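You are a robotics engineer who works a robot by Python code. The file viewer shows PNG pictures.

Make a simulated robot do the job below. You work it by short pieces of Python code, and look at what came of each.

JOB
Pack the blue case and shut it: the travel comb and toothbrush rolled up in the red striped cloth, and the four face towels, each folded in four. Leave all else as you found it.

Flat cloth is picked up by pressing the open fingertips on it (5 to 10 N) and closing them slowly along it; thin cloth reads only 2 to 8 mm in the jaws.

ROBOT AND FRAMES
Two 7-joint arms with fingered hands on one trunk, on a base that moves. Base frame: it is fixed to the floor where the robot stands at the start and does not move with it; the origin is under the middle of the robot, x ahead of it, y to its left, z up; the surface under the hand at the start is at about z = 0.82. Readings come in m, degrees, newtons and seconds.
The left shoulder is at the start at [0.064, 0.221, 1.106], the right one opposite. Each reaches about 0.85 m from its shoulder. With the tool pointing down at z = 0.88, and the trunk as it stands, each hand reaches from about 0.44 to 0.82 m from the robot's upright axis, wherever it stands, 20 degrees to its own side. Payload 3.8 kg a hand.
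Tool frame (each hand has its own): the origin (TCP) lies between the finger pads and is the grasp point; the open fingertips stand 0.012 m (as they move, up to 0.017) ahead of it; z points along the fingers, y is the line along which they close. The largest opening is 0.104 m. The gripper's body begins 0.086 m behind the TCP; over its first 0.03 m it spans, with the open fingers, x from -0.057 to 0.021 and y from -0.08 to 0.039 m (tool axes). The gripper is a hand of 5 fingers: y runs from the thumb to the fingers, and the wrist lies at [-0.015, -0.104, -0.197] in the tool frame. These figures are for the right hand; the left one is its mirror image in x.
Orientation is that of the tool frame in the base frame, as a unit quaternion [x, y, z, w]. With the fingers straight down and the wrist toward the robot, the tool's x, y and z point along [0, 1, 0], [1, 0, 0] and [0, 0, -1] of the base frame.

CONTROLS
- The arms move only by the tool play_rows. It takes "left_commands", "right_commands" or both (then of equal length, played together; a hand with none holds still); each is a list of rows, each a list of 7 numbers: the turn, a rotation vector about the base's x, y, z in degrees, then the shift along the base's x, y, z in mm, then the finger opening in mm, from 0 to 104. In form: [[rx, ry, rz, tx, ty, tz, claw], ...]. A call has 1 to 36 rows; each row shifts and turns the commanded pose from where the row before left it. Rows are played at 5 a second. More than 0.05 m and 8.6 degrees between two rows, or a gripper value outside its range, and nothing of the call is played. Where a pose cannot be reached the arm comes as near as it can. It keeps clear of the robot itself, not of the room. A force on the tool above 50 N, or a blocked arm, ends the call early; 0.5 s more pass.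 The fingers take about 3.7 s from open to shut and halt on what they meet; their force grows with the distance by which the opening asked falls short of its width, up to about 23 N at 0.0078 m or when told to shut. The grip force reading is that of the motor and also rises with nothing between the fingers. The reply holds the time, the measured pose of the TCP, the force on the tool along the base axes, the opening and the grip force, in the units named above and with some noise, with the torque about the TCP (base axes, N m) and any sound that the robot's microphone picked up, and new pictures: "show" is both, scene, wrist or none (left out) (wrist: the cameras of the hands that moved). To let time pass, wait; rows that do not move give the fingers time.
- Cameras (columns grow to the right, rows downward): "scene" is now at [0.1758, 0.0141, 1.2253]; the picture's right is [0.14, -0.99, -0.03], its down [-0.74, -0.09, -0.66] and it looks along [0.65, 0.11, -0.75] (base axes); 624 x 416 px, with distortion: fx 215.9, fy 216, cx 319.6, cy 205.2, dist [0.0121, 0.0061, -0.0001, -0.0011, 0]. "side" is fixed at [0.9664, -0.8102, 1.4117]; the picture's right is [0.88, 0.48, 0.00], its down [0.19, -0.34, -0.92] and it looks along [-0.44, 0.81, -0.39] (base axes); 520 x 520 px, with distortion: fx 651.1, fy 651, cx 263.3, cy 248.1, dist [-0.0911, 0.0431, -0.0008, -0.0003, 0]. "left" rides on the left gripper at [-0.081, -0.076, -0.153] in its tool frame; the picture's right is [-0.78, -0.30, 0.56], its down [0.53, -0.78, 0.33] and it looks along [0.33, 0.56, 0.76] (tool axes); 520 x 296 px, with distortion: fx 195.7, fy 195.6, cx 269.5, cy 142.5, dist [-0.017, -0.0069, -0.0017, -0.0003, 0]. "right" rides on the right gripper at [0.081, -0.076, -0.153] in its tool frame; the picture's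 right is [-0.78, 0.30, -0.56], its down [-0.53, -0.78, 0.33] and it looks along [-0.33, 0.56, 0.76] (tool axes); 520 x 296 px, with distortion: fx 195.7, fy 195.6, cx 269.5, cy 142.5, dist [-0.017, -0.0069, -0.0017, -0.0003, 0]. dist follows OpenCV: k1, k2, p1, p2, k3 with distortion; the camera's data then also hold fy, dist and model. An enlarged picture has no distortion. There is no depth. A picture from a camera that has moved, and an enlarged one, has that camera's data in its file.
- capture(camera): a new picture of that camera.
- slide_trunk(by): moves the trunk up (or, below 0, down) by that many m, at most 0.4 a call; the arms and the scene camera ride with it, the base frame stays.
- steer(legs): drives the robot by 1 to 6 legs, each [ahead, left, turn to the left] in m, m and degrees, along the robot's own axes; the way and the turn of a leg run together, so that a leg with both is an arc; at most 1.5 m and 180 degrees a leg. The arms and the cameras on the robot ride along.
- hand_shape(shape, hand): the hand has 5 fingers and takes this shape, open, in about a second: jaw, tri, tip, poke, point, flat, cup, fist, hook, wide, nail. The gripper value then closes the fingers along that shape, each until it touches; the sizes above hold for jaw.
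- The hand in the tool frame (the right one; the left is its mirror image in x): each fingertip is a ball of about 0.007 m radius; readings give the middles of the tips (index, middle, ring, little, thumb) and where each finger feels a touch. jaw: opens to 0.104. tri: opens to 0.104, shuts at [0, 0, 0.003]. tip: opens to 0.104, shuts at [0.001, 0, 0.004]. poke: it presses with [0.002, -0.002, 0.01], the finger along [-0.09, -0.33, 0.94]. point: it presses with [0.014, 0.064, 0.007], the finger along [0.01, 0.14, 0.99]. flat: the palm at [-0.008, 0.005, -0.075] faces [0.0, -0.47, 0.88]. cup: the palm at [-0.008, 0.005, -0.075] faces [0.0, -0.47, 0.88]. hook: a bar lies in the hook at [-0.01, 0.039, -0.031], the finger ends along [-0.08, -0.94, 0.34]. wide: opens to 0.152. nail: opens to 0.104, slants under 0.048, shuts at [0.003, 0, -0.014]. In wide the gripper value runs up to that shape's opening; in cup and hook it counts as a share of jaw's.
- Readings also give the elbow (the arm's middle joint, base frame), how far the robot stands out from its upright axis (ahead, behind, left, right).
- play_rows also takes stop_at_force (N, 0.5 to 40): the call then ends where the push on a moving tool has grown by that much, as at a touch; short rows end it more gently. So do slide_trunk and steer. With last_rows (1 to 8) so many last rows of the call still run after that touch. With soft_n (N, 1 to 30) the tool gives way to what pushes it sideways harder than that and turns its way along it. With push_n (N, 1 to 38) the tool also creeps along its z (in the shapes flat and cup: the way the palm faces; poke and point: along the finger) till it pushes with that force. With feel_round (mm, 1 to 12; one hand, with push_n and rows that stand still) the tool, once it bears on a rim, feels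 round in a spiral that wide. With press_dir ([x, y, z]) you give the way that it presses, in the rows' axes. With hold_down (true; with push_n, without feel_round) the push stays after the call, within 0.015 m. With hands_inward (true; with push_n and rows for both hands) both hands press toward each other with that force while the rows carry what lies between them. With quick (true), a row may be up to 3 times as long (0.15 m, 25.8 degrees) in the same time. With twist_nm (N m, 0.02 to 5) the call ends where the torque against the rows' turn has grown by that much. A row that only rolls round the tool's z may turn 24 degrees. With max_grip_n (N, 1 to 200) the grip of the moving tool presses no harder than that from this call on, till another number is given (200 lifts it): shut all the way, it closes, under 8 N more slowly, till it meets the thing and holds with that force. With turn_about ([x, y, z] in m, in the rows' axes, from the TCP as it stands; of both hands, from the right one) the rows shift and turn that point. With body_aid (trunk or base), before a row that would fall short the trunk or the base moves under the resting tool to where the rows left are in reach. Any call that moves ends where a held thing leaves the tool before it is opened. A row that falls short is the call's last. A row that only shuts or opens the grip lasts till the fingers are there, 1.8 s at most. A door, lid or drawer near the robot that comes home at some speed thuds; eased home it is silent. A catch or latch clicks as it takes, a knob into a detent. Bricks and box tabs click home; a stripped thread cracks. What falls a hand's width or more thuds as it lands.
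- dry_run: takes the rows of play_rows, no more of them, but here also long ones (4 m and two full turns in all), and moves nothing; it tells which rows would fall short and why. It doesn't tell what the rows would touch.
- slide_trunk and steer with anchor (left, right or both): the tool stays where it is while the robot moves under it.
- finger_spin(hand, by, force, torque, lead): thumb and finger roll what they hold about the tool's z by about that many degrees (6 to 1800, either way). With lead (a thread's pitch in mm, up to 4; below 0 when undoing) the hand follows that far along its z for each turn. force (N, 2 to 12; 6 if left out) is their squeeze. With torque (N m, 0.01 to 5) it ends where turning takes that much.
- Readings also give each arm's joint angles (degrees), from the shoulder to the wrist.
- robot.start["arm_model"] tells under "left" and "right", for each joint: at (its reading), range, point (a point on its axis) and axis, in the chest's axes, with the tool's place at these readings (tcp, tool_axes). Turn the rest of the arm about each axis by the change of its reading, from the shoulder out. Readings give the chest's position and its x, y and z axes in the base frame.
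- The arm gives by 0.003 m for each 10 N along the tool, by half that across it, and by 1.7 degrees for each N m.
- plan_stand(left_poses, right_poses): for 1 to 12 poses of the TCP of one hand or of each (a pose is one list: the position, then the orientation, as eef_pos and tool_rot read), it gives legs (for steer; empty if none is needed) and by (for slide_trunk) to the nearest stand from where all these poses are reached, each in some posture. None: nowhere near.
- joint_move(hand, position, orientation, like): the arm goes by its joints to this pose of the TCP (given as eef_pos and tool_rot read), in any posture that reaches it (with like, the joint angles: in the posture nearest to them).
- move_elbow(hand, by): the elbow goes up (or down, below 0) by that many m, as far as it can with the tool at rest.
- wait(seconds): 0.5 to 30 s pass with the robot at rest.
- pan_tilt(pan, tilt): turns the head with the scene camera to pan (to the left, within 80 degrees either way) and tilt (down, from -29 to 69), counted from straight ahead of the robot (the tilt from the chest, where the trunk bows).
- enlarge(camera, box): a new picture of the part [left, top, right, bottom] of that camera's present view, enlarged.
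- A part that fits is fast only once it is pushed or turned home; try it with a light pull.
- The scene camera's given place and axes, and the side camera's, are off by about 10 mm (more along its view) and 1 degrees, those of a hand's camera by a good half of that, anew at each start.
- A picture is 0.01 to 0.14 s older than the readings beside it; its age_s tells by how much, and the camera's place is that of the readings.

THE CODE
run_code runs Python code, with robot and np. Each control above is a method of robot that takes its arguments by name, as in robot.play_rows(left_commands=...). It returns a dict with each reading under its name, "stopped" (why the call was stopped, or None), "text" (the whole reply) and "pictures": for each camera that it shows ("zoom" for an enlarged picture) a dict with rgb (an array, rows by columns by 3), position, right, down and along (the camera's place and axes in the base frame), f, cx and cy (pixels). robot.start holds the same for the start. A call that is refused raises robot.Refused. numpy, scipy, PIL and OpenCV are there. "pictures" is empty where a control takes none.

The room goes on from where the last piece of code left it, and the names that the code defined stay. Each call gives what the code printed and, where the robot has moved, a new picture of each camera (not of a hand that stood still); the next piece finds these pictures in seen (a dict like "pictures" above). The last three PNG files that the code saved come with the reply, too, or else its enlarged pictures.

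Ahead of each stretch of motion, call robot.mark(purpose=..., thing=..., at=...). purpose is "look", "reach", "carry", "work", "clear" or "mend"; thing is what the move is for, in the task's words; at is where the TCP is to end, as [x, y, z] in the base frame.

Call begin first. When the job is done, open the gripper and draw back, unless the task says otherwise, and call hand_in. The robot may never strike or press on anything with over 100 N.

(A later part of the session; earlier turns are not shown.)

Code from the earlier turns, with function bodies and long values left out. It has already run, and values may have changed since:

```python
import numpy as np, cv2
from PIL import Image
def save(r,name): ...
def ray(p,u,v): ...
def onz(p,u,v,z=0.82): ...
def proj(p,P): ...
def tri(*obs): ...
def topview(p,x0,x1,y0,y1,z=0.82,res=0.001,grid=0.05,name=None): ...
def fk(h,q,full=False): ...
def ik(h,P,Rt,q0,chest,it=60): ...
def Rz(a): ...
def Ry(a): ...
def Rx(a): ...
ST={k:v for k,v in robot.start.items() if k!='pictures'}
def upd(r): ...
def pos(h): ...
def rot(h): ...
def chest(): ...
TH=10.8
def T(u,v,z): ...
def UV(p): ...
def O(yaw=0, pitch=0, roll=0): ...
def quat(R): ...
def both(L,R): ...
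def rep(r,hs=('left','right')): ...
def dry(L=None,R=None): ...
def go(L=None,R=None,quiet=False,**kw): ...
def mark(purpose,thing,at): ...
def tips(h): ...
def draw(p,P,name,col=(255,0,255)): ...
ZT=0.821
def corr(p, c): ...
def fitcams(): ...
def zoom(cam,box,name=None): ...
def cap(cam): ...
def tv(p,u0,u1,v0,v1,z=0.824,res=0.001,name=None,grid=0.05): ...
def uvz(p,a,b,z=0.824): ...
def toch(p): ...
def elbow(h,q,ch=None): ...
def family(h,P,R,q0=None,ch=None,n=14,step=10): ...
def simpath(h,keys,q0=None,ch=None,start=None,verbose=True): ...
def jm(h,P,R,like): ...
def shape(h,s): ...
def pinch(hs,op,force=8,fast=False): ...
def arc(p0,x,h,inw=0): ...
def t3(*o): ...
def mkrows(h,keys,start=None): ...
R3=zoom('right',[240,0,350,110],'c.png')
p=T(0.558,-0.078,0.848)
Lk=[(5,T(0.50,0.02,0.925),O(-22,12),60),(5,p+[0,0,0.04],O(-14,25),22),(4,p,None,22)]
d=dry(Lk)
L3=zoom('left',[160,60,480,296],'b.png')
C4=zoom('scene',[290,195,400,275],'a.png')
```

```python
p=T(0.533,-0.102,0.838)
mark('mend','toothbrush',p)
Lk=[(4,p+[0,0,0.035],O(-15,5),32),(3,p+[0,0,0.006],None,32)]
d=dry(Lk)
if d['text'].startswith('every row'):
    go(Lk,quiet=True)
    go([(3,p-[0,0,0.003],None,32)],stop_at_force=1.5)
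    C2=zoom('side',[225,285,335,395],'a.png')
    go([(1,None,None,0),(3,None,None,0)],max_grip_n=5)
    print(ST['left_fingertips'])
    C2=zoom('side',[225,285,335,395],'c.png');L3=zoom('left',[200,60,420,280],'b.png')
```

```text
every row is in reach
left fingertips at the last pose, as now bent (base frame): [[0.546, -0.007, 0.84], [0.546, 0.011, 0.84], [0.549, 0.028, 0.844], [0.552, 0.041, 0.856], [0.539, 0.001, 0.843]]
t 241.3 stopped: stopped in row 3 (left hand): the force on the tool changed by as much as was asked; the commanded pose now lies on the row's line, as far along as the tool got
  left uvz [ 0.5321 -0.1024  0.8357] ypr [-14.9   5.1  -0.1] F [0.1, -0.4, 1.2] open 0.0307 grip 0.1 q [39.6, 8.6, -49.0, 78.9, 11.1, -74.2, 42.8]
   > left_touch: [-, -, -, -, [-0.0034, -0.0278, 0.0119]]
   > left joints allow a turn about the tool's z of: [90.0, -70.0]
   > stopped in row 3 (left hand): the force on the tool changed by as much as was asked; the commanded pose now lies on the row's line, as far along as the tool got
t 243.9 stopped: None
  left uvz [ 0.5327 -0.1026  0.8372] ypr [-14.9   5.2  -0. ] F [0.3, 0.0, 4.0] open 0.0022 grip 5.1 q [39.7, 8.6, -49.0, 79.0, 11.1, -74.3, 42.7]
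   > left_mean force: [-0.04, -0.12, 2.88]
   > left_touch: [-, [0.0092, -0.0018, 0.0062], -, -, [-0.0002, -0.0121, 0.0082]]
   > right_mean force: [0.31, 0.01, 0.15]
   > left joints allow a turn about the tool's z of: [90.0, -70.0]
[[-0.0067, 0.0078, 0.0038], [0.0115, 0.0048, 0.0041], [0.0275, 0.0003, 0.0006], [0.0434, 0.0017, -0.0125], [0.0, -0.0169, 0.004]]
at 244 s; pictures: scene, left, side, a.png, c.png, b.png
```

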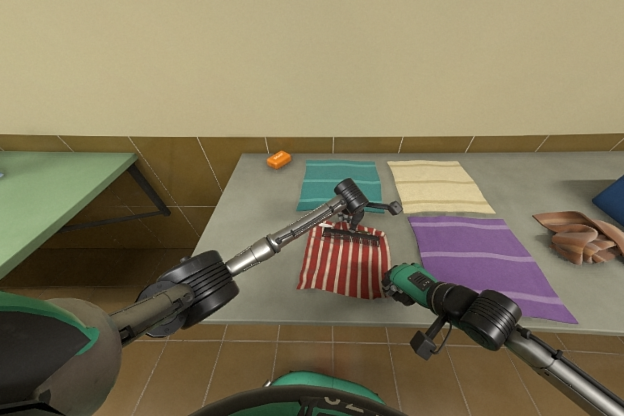

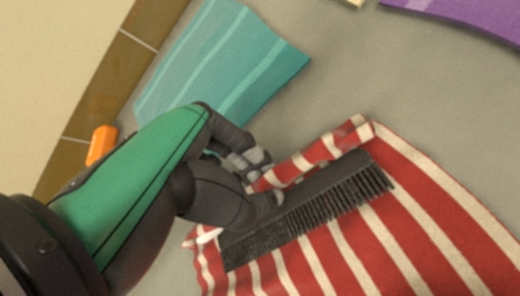

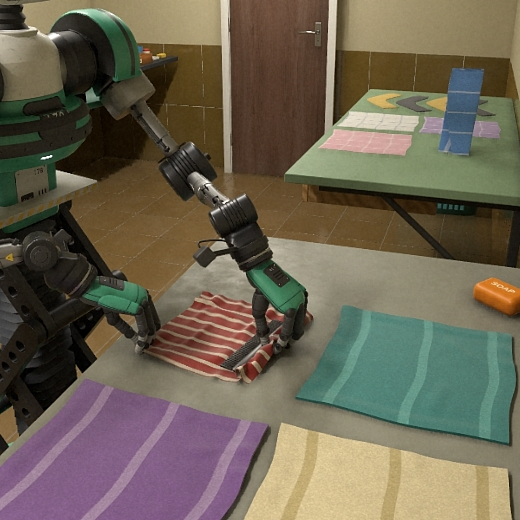

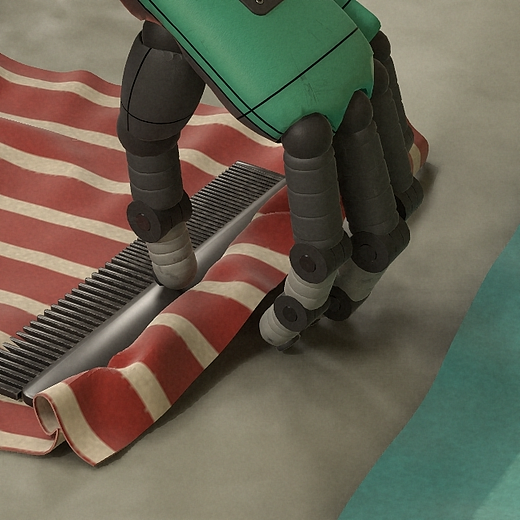

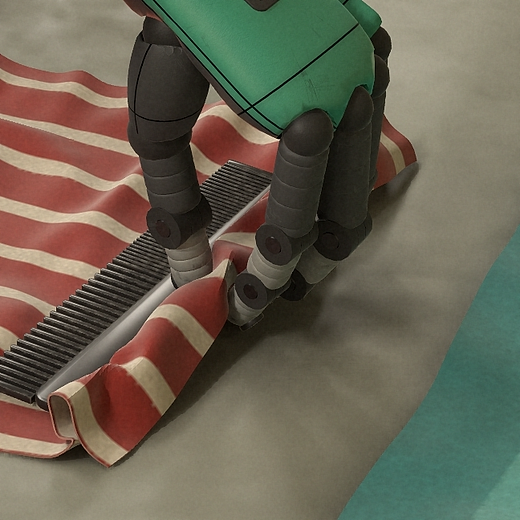

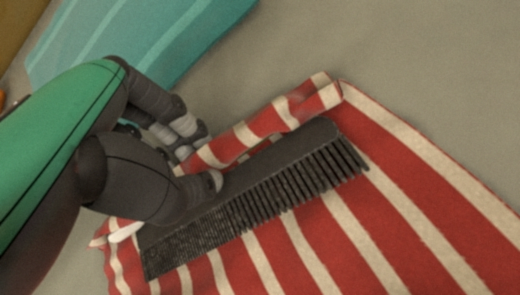

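```python
mark('mend','toothbrush',pos('left')+[0,0,0.028])
go([(4,pos('left')+[0,0,0.028],None,0)],max_grip_n=6)
print(ST['left_fingertips'])
C2=zoom('side',[215,275,345,400],'c.png');L3=zoom('left',[160,60,480,296],'b.png');R3=zoom('right',[220,0,360,130],'a.png')
```

```text
t 245.1 stopped: None
  left uvz [ 0.5321 -0.102   0.8632] ypr [-14.9   5.1  -0.1] F [-0.6, -0.1, -0.4] open 0.0 grip 6.1 q [40.7, 8.9, -47.9, 82.3, 12.0, -78.2, 42.1]
   > left joints allow a turn about the tool's z of: [100.0, -80.0]
[[-0.0062, 0.0042, 0.0041], [0.0104, 0.0024, 0.0039], [0.0277, -0.001, -0.0005], [0.0434, 0.0017, -0.0125], [-0.0002, -0.0105, 0.0034]]
at 245 s; pictures: scene, left, side, c.png, b.png, a.png
```

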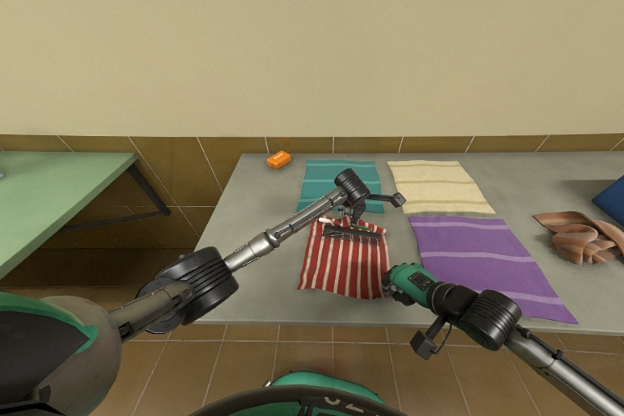

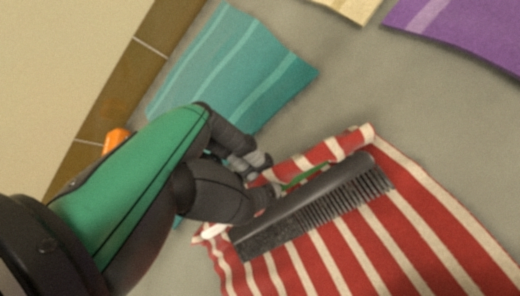

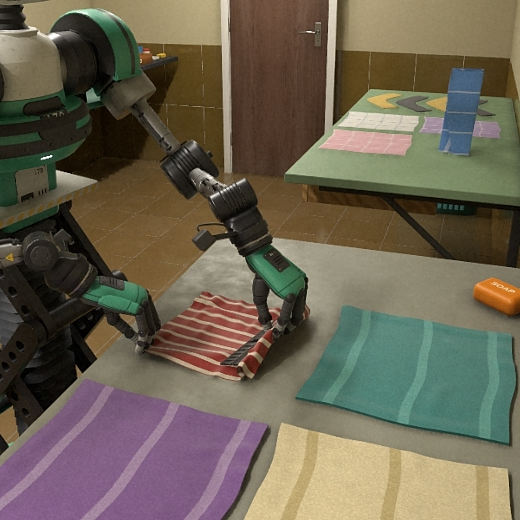

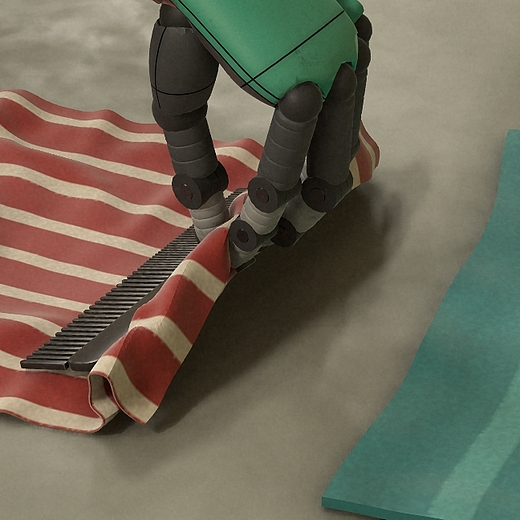

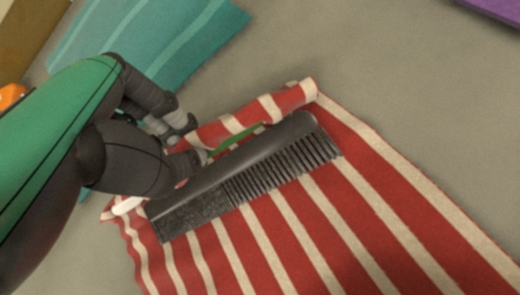

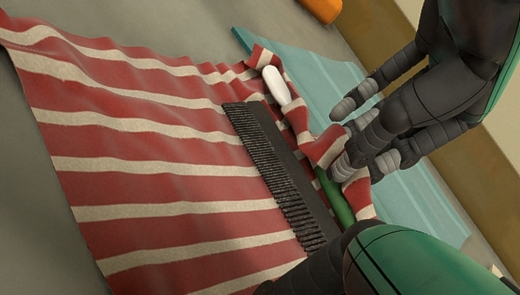

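```python
mark('work','red striped cloth',T(0.487,-0.091,0.853))
Lk=[(3,T(0.512,-0.097,0.870),O(-15,-2),0),(4,T(0.486,-0.091,0.854),O(-15,-9),0)]
d=dry(Lk)
if d['text'].startswith('every row'):
    go(Lk,max_grip_n=12)
    C2=zoom('side',[200,275,335,400],'c.png');L3=zoom('left',[160,60,480,296],'b.png');R3=zoom('right',[200,0,360,130],'a.png')
```

```text
every row is in reach
left fingertips at the last pose, as now bent (base frame): [[0.499, -0.005, 0.851], [0.499, 0.012, 0.851], [0.496, 0.029, 0.855], [0.498, 0.045, 0.868], [0.485, 0.002, 0.85]]
t 247.0 stopped: None
  left uvz [ 0.4857 -0.091   0.855 ] ypr [-15.2  -9.2  -0.1] F [0.0, -0.4, 0.0] open 0.0 grip 12.0 q [28.2, 17.6, -53.0, 101.0, -5.1, -72.1, 53.0]
   > left joints allow a turn about the tool's z of: [210.0, -70.0]
at 247 s; pictures: scene, left, side, c.png, b.png, a.png
```

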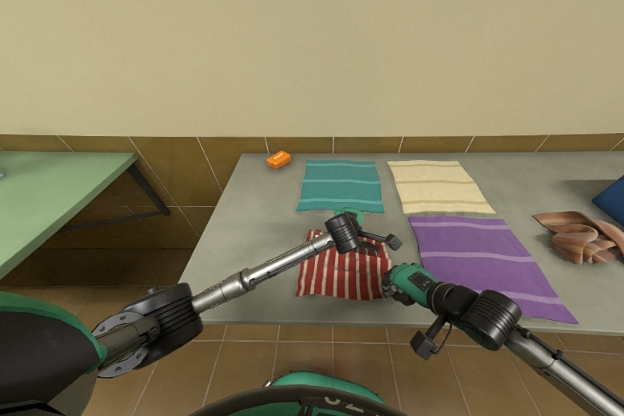

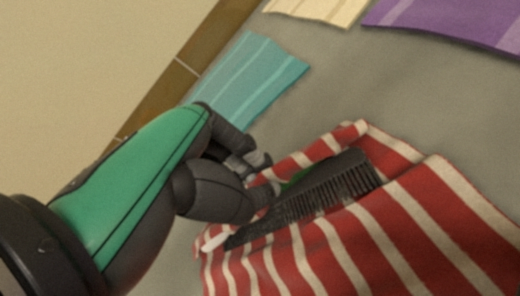

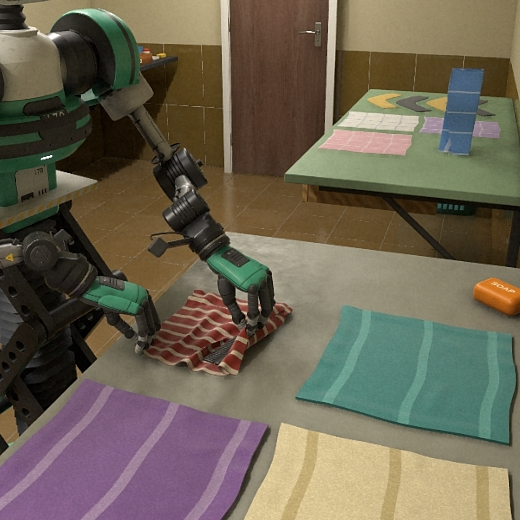

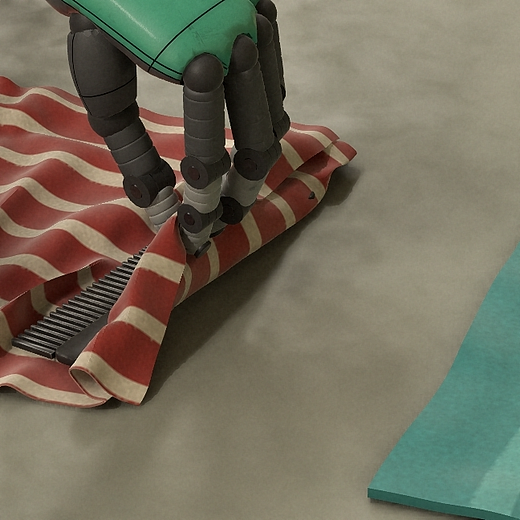

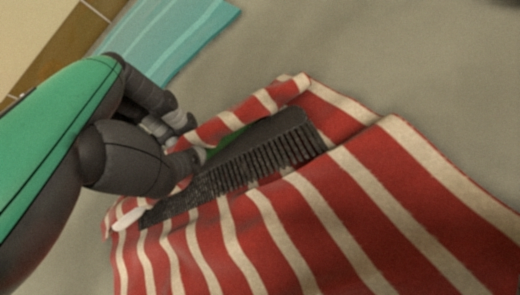

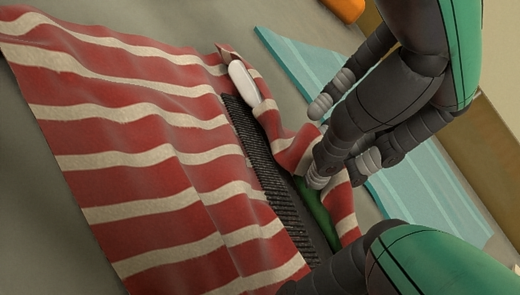

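```python
mark('clear','red striped cloth',T(0.37,0.06,0.90))
Lk=[(2,T(0.481,-0.090,0.849),O(-15,-9),0),(2,T(0.478,-0.089,0.851),None,20),(3,T(0.468,-0.083,0.885),O(-15,-4),24),(7,T(0.375,0.065,0.89),O(-20,0),44)]
d=dry(Lk)
if d['text'].startswith('every row'):
    go(Lk)
    C4=zoom('scene',[280,205,420,320],'a.png');C2=zoom('side',[150,270,325,400],'c.png')
    a=tv(C4,0.26,0.56,-0.22,0.12,z=0.824,res=0.0005,grid=0.02);b=tv(cap('left'),0.26,0.56,-0.22,0.12,z=0.824,res=0.0005,grid=0.02)
    Image.fromarray(np.hstack([a,b])).save('b.png')
```

```text
every row is in reach
left fingertips at the last pose, as now bent (base frame): [[0.361, 0.128, 0.886], [0.36, 0.146, 0.886], [0.36, 0.161, 0.891], [0.366, 0.177, 0.903], [0.348, 0.136, 0.887]]
t 250.5 stopped: None
  left uvz [0.3754 0.0648 0.8898] ypr [-20.   -0.1   0.2] F [0.1, -0.4, 0.1] open 0.0438 grip 0.0 q [8.5, 49.6, -38.7, 137.1, 13.6, -77.0, 49.4]
   > left joints allow a turn about the tool's z of: [240.0, -70.0]
at 250 s; pictures: scene, left, side, a.png, c.png, b.png
```

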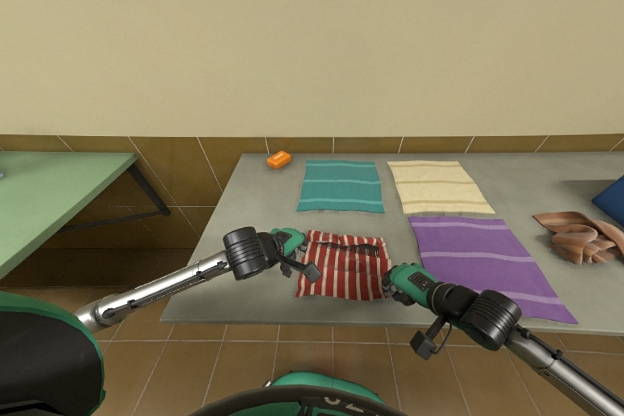

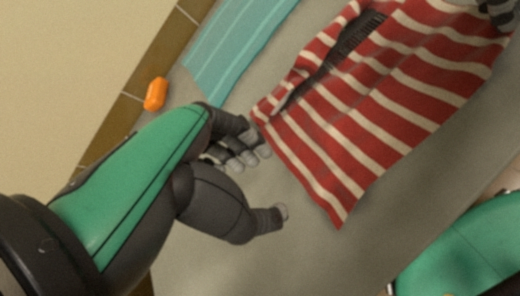

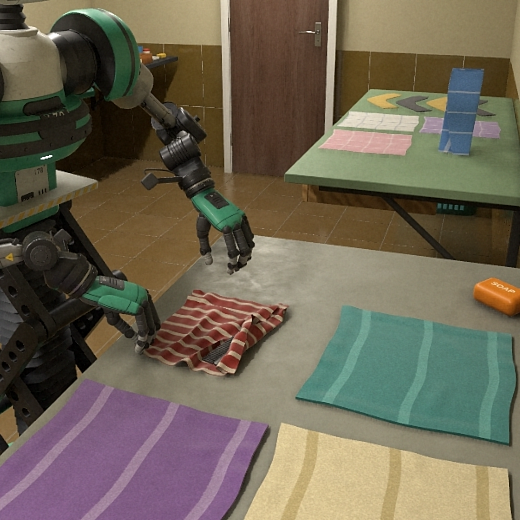

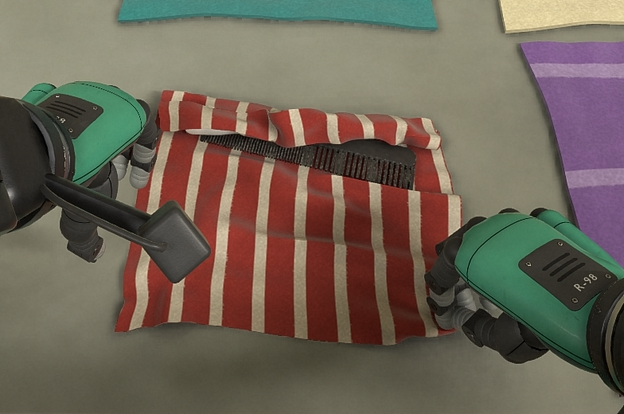

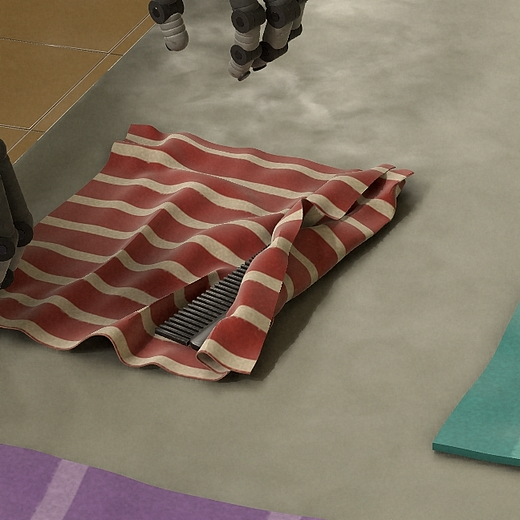

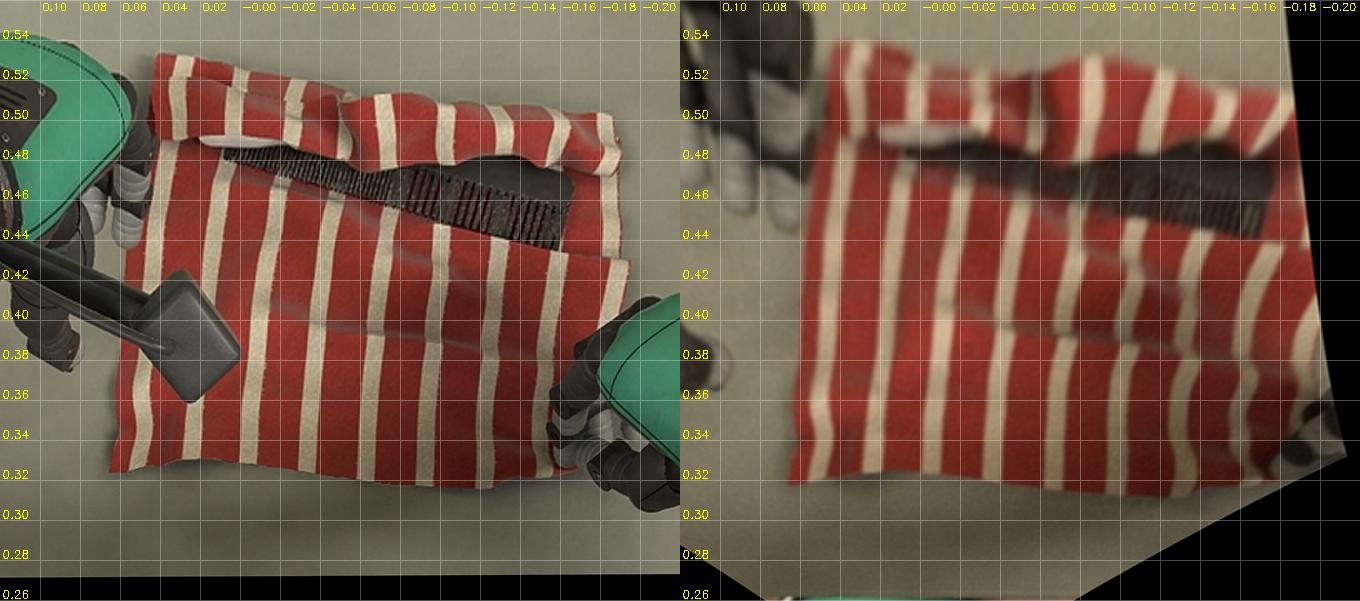

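```python
p=T(0.362,0.039,0.8355)
mark('reach','red striped cloth',p)
Lk=[(3,p+[0,0,0.015],O(-16,0),42),(2,p,None,42)]
Rk=[(4,T(0.320,-0.165,0.845),O(22,0),0)]
d=dry(Lk,Rk)
if d['text'].startswith('every row'):
    go(Lk,Rk,quiet=True)
    r=pinch(('left',),42,force=9)
    C4=zoom('scene',[280,205,420,320],'a.png');L3=zoom('left',[180,40,440,280],'c.png')
    a=tv(C4,0.26,0.56,-0.22,0.12,z=0.824,res=0.0005,grid=0.02,name='b.png')
```

```text
every row is in reach
left fingertips at the last pose, as now bent (base frame): [[0.377, 0.098, 0.831], [0.378, 0.115, 0.831], [0.381, 0.132, 0.835], [0.384, 0.147, 0.847], [0.318, 0.109, 0.833]]
right fingertips at the last pose, as now bent (base frame): [[0.349, -0.093, 0.842], [0.358, -0.107, 0.842], [0.363, -0.124, 0.845], [0.372, -0.135, 0.857], [0.348, -0.101, 0.847]]
t 253.7 stopped: None
  left uvz [0.363  0.0385 0.8343] ypr [-15.9  -0.1  -0.4] F [-0.8, 0.5, 10.3] open 0.0394 grip 0.1 q [6.5, 42.3, -46.2, 129.6, 1.2, -74.8, 55.1]
   > left_mean force: [-0.71, 0.25, 8.42]
   > left_touch: [-, -, -, -, [-0.0023, -0.0331, 0.0123]]
   > right_mean force: [0.27, -0.19, -0.14]
   > left joints allow a turn about the tool's z of: [250.0, -80.0]
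t 258.4 stopped: None
  left uvz [0.3628 0.0384 0.8327] ypr [-15.9  -0.7  -0.5] F [-1.4, 0.4, 11.5] open 0.008 grip 23.3 q [6.0, 42.4, -46.3, 129.6, 0.3, -74.1, 55.5]
   > left_mean force: [0.18, -0.08, 8.71]
   > left_touch: [[-0.0098, 0.0113, 0.0111], -, -, -, -]
   > right_mean force: [0.24, -0.22, -0.12]
   > left joints allow a turn about the tool's z of: [250.0, -80.0]
at 258 s; pictures: scene, right, left, side, a.png, c.png, b.png
```

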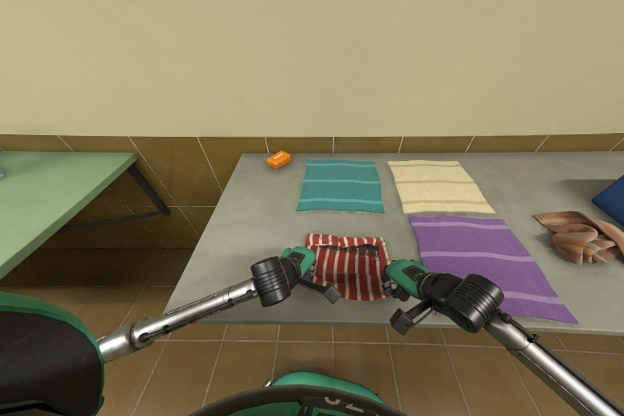

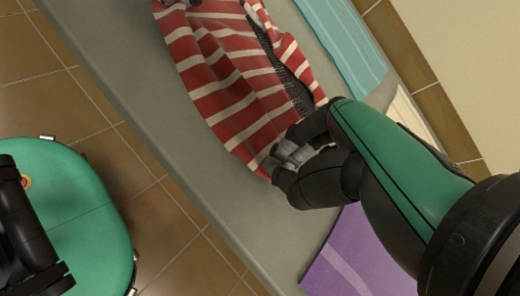

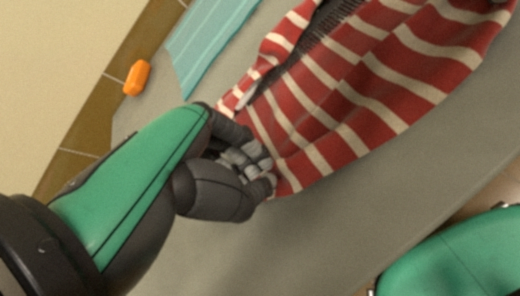

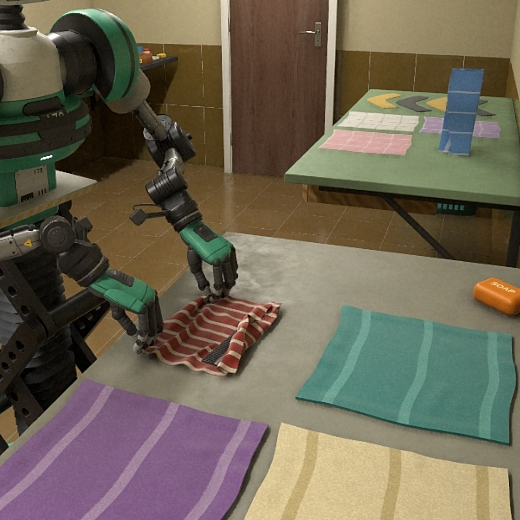

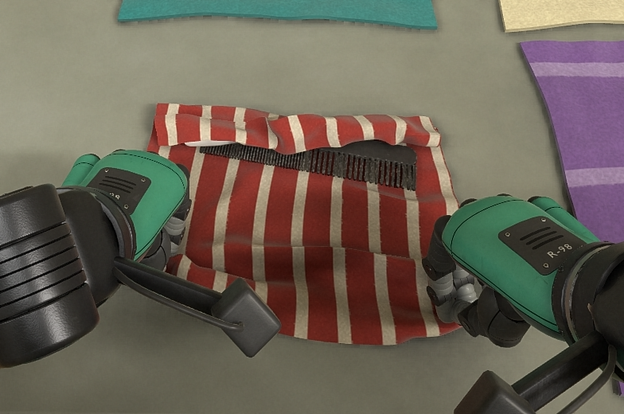

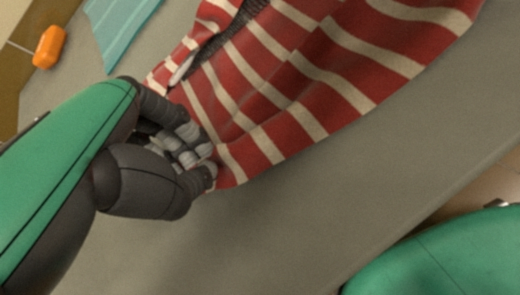

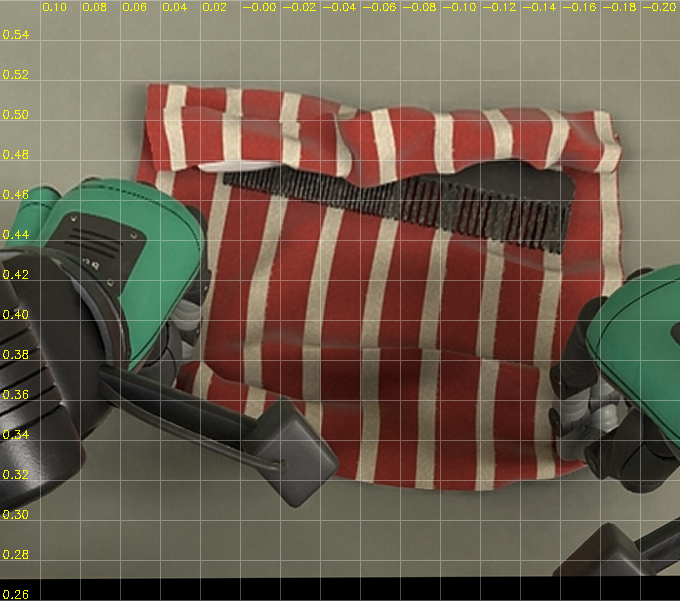

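```python
Lk=[(3,T(0.382,0.037,ZT+0.050),O(-15,0),0),(3,T(0.432,0.034,ZT+0.088),O(-14,4),0),(3,T(0.485,0.031,ZT+0.096),O(-14,8),0),(3,T(0.532,0.028,ZT+0.068),O(-14,12),0),(3,T(0.557,0.026,ZT+0.028),O(-14,14),0)]
Rk=[(3,T(0.335,-0.167,ZT+0.062),O(18,0),0),(3,T(0.385,-0.170,ZT+0.102),O(15,4),0),(3,T(0.450,-0.174,ZT+0.110),O(12,8),0),(3,T(0.510,-0.178,ZT+0.078),O(10,12),0),(3,T(0.541,-0.180,ZT+0.028),O(10,14),0)]
d=dry(Lk,Rk)
mark('work','red striped cloth',Lk[-1][1])
if d['text'].startswith('every row'):
    go(Lk,Rk)
    C4=zoom('scene',[280,185,420,285],'a.png');C2=zoom('side',[180,260,350,410],'c.png');R3=zoom('right',[0,0,360,296],'b.png')
```

```text
every row is in reach
left fingertips at the last pose, as now bent (base frame): [[0.551, 0.124, 0.838], [0.55, 0.141, 0.84], [0.55, 0.157, 0.842], [0.557, 0.173, 0.853], [0.539, 0.13, 0.845]]
right fingertips at the last pose, as now bent (base frame): [[0.57, -0.067, 0.844], [0.576, -0.083, 0.843], [0.578, -0.1, 0.848], [0.588, -0.112, 0.859], [0.569, -0.074, 0.85]]
t 262.1 stopped: None
  left uvz [0.5559 0.0269 0.8441] ypr [-14.3  14.5   0. ] F [-0.4, -0.2, 0.2] open 0.0054 grip 22.5 q [39.0, 22.0, -39.7, 82.8, 27.0, -79.8, 29.9]
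  right uvz [ 0.5414 -0.1797  0.8483] ypr [10.  13.9  0.3] F [0.0, -0.4, 0.3] open 0.0035 grip 22.6 q [44.5, 13.1, -40.0, 71.5, 30.0, -75.6, 11.4]
   > left joints allow a turn about the tool's z of: [80.0, -90.0]
   > right joints allow a turn about the tool's z of: [80.0, -60.0]
at 262 s; pictures: scene, right, left, side, a.png, c.png, b.png
```

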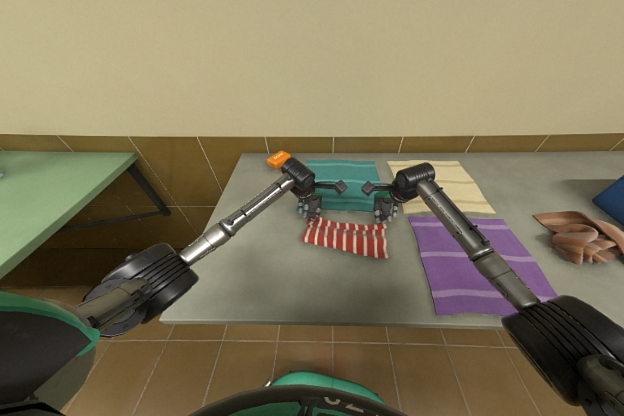

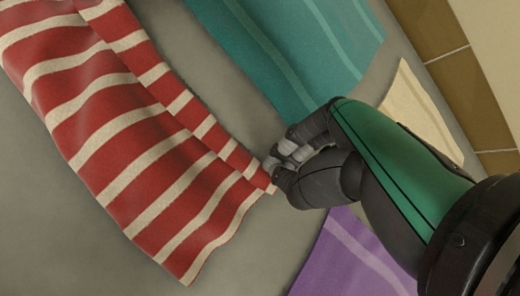

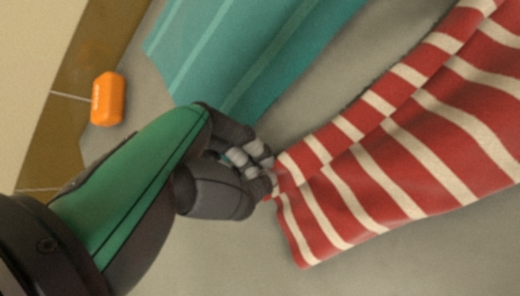

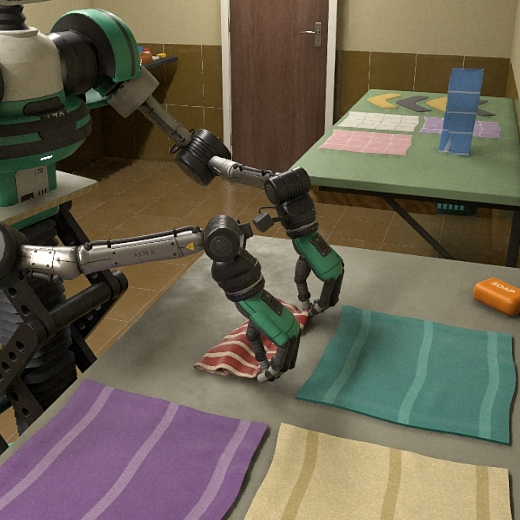

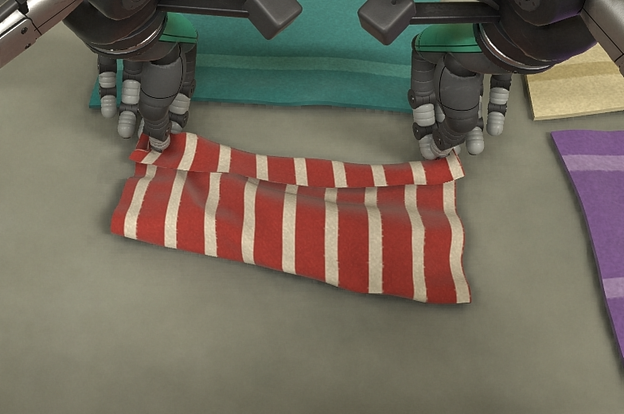

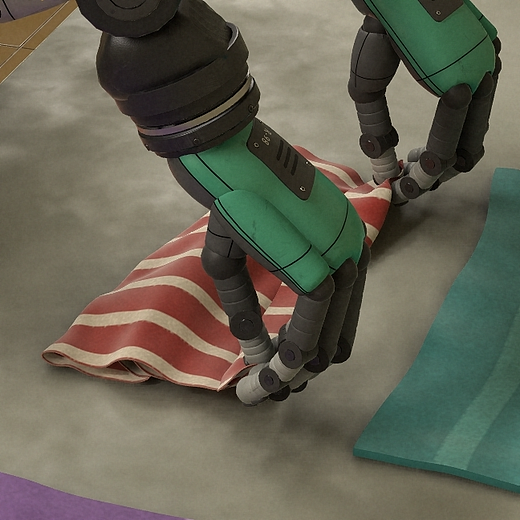

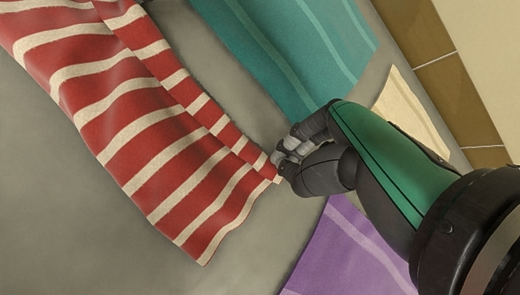

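```python
mark('work','red striped cloth',T(0.565,-0.182,0.846))
go([(3,T(0.558,0.027,0.843),None,0)],[(3,T(0.566,-0.182,0.846),None,0)],quiet=True)
mark('clear','red striped cloth',T(0.58,-0.19,0.93))
Lk=[(1,None,None,22),(2,T(0.572,0.027,0.851),O(-14,14),24),(4,T(0.575,0.04,0.92),O(-12,4),40),(3,T(0.53,0.08,0.96),O(-12,0),44)]
Rk=[(1,None,None,22),(2,T(0.580,-0.183,0.853),O(10,12),24),(4,T(0.58,-0.20,0.92),O(12,4),40),(3,T(0.53,-0.24,0.96),O(12,0),44)]
go(Lk,Rk)
C4=zoom('scene',[285,195,405,280],'a.png');C2=zoom('side',[185,275,335,405],'c.png')
C5=zoom('scene',[380,140,624,340]);a=tv(C5,0.25,0.98,-1.0,-0.2,z=0.826,res=0.001,grid=0.05,name='b.png')
```

```text
t 266.9 stopped: None
  left uvz [0.5291 0.0796 0.961 ] ypr [-11.7   0.4   0.1] F [-0.2, -0.4, 0.1] open 0.0435 grip 0.1 q [31.3, 37.5, -31.0, 114.4, 26.6, -85.6, 37.9]
  right uvz [ 0.5293 -0.24    0.9602] ypr [11.9  0.1  0.1] F [0.1, -0.5, 0.2] open 0.0416 grip 0.1 q [39.4, 26.9, -29.8, 96.3, 36.1, -77.8, 9.2]
   > left joints allow a turn about the tool's z of: [200.0, -50.0]
   > right joints allow a turn about the tool's z of: [120.0, -100.0]
at 267 s; pictures: scene, right, left, side, a.png, c.png, b.png
```

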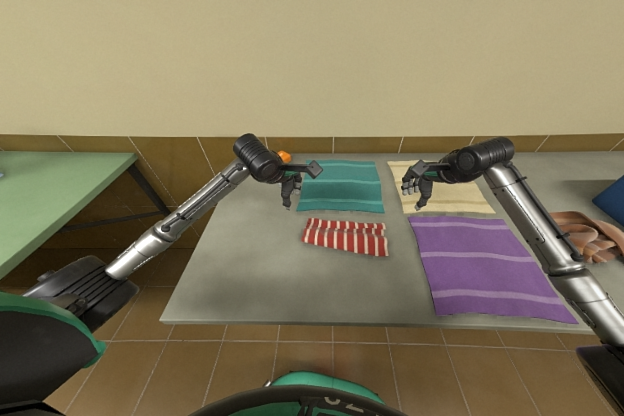

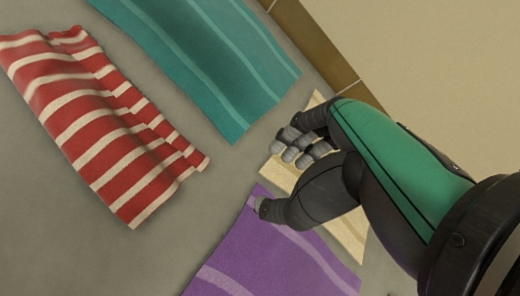

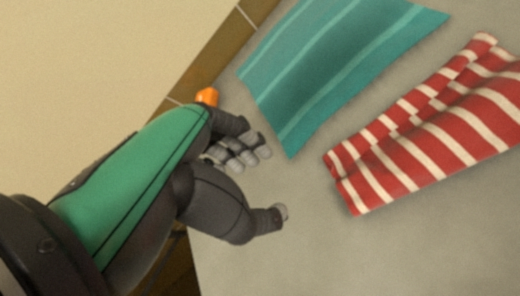

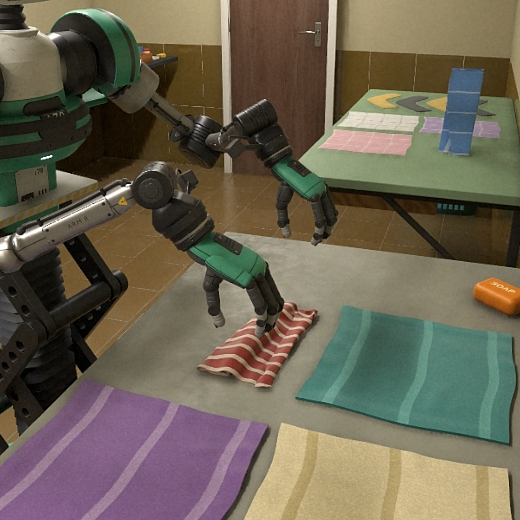

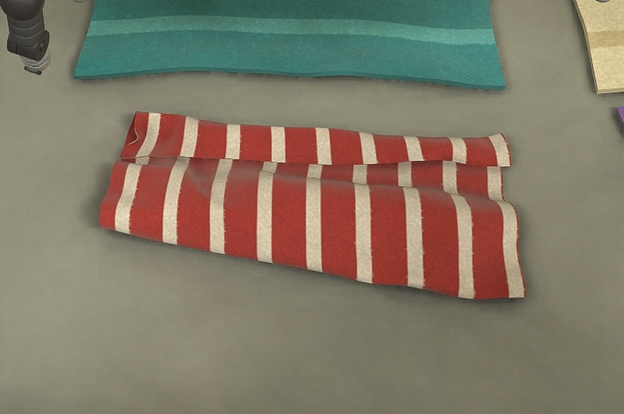

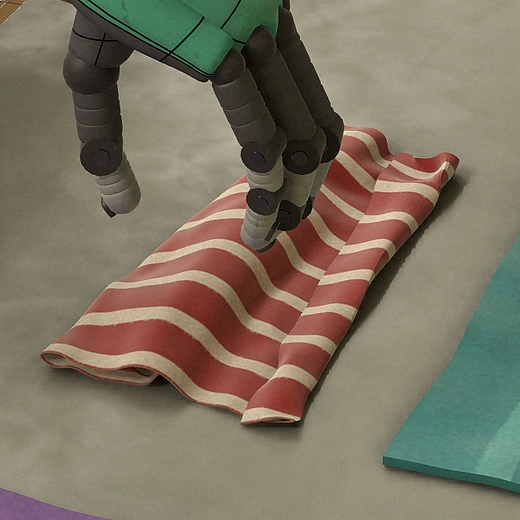

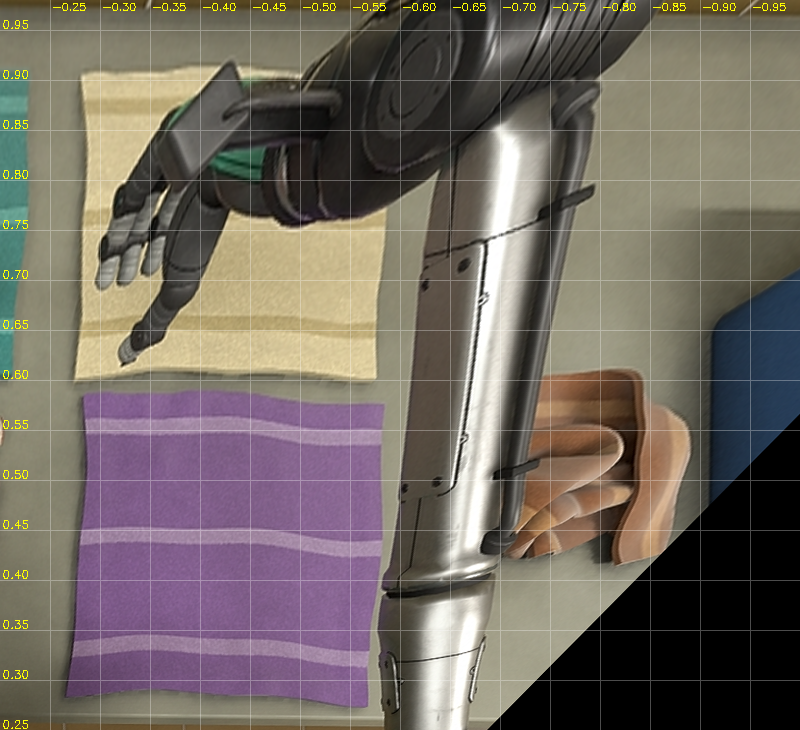

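```python
def drive(u,v,hd=0,**kw):
    x,y,h=ST['robot x, y, heading'];t=T(u,v,0);dh=TH+hd-h
    d=Rz(-h-dh/2)@(t-np.array([x,y,0]))
    k=1 if abs(dh)<0.1 else np.radians(dh/2)/np.sin(np.radians(dh/2))
    r=upd(robot.steer(legs=[[float(d[0]*k),float(d[1]*k),float(dh)]],**kw));rep(r)
    x,y,h=ST['robot x, y, heading'];print('robot uv',UV([x,y,0])[:2],'hd',round(h-TH,1),ST['stands out']);return r
mark('reach','purple face towel',T(0.42,-0.30,0.96))
upd(robot.pan_tilt(pan=0,tilt=46))
r=drive(-0.07,-0.425)
S=cap('scene');a=tv(S,0.22,0.98,-1.0,-0.1,z=0.826,res=0.001,grid=0.05,name='b.png')
```

```text
t 271.2 stopped: None
  left uvz [ 0.435  -0.2371  0.9606] ypr [-0.2  0.4  0.1] F [0.0, -0.2, 0.1] open 0.0435 grip 0.0 q [31.3, 37.5, -31.0, 114.3, 26.6, -85.6, 37.9]
  right uvz [ 0.4978 -0.5501  0.9604] ypr [23.3  0.1 -0.1] F [0.3, -0.1, 0.1] open 0.0416 grip 0.1 q [39.4, 26.9, -29.8, 96.5, 36.1, -77.8, 9.3]
robot uv [-0.0682 -0.4186] hd 0.8 [0.63, 0.33, 0.47, 0.42]
at 271 s; pictures: scene, right, left, side, b.png
```

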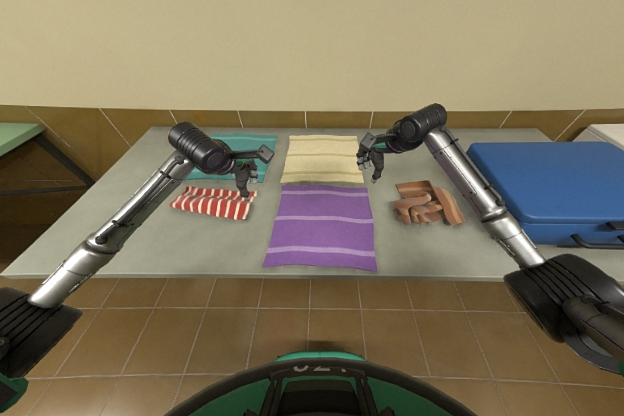

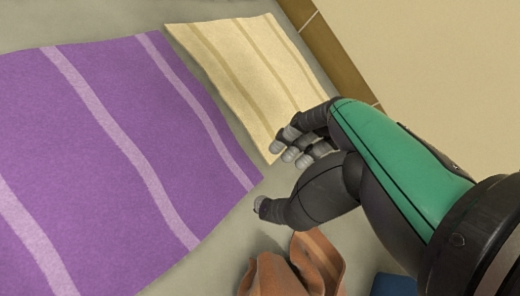

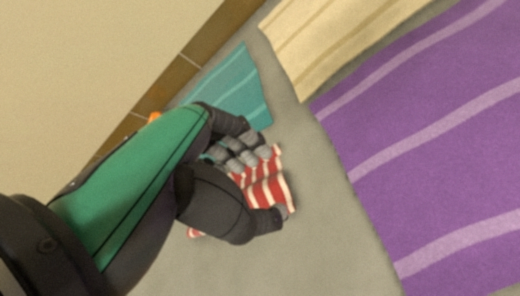

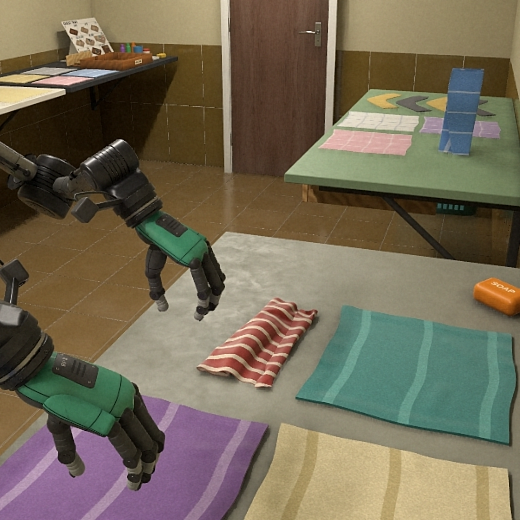

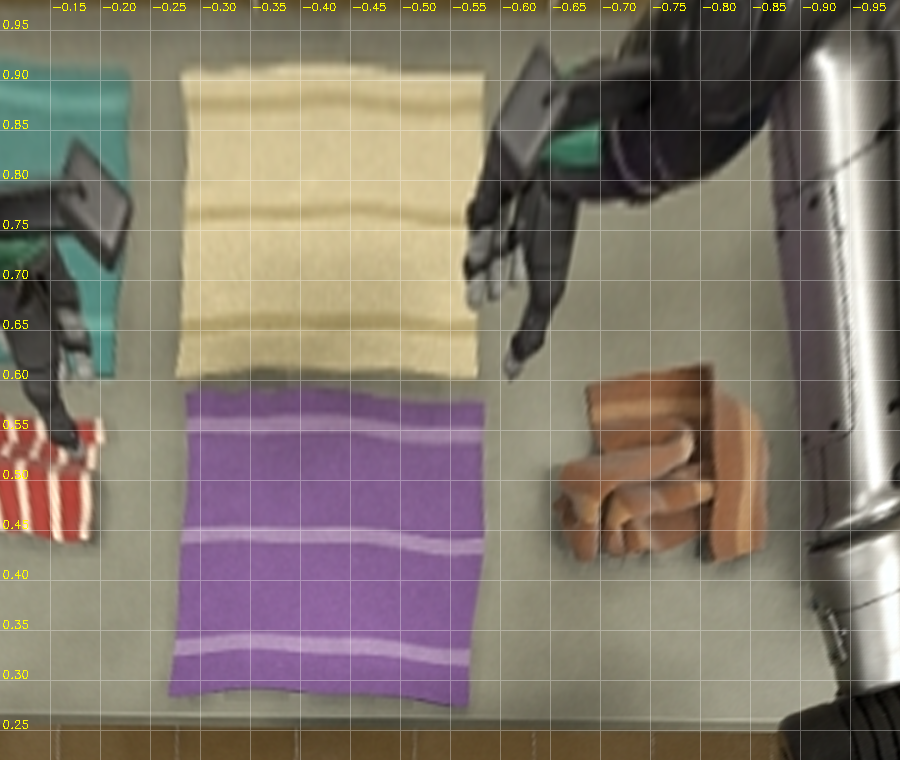

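```python
S=zoom('scene',[245,170,400,280],'a.png')
_=tv(S,0.25,0.62,-0.62,-0.24,z=0.826,res=0.0005,grid=0.02,name='b.png')
pl=T(0.437,-0.312,0.839);pr=T(0.4275,-0.553,0.839)
mark('reach','purple face towel',pl)
Lk=[(6,pl+[0,0,0.03],O(-3,-0.5),60),(3,pl,None,60)];Rk=[(6,pr+[0,0,0.03],O(-1,-0.5),60),(3,pr,None,60)]
d=dry(Lk,Rk);simpath('left',Lk);simpath('right',Rk)
```

```text
every row is in reach
left fingertips at the last pose, as now bent (base frame): [[0.517, -0.228, 0.835], [0.515, -0.211, 0.835], [0.513, -0.194, 0.839], [0.514, -0.179, 0.851], [0.458, -0.23, 0.836]]
right fingertips at the last pose, as now bent (base frame): [[0.551, -0.453, 0.836], [0.554, -0.47, 0.836], [0.557, -0.487, 0.838], [0.561, -0.5, 0.851], [0.495, -0.469, 0.836]]
left max err 0.0002 lowest elbow 1.006 [ 27.  28. -43. 101.  12. -71.  43.] [ 0.0813 -0.0795  1.0065]
right max err 0.0002 lowest elbow 0.991 [ 18.  27. -34. 105.   7. -73.  40.] [ 0.0557 -0.756   0.9914]
at 271 s; pictures: scene, side, a.png, b.png
```

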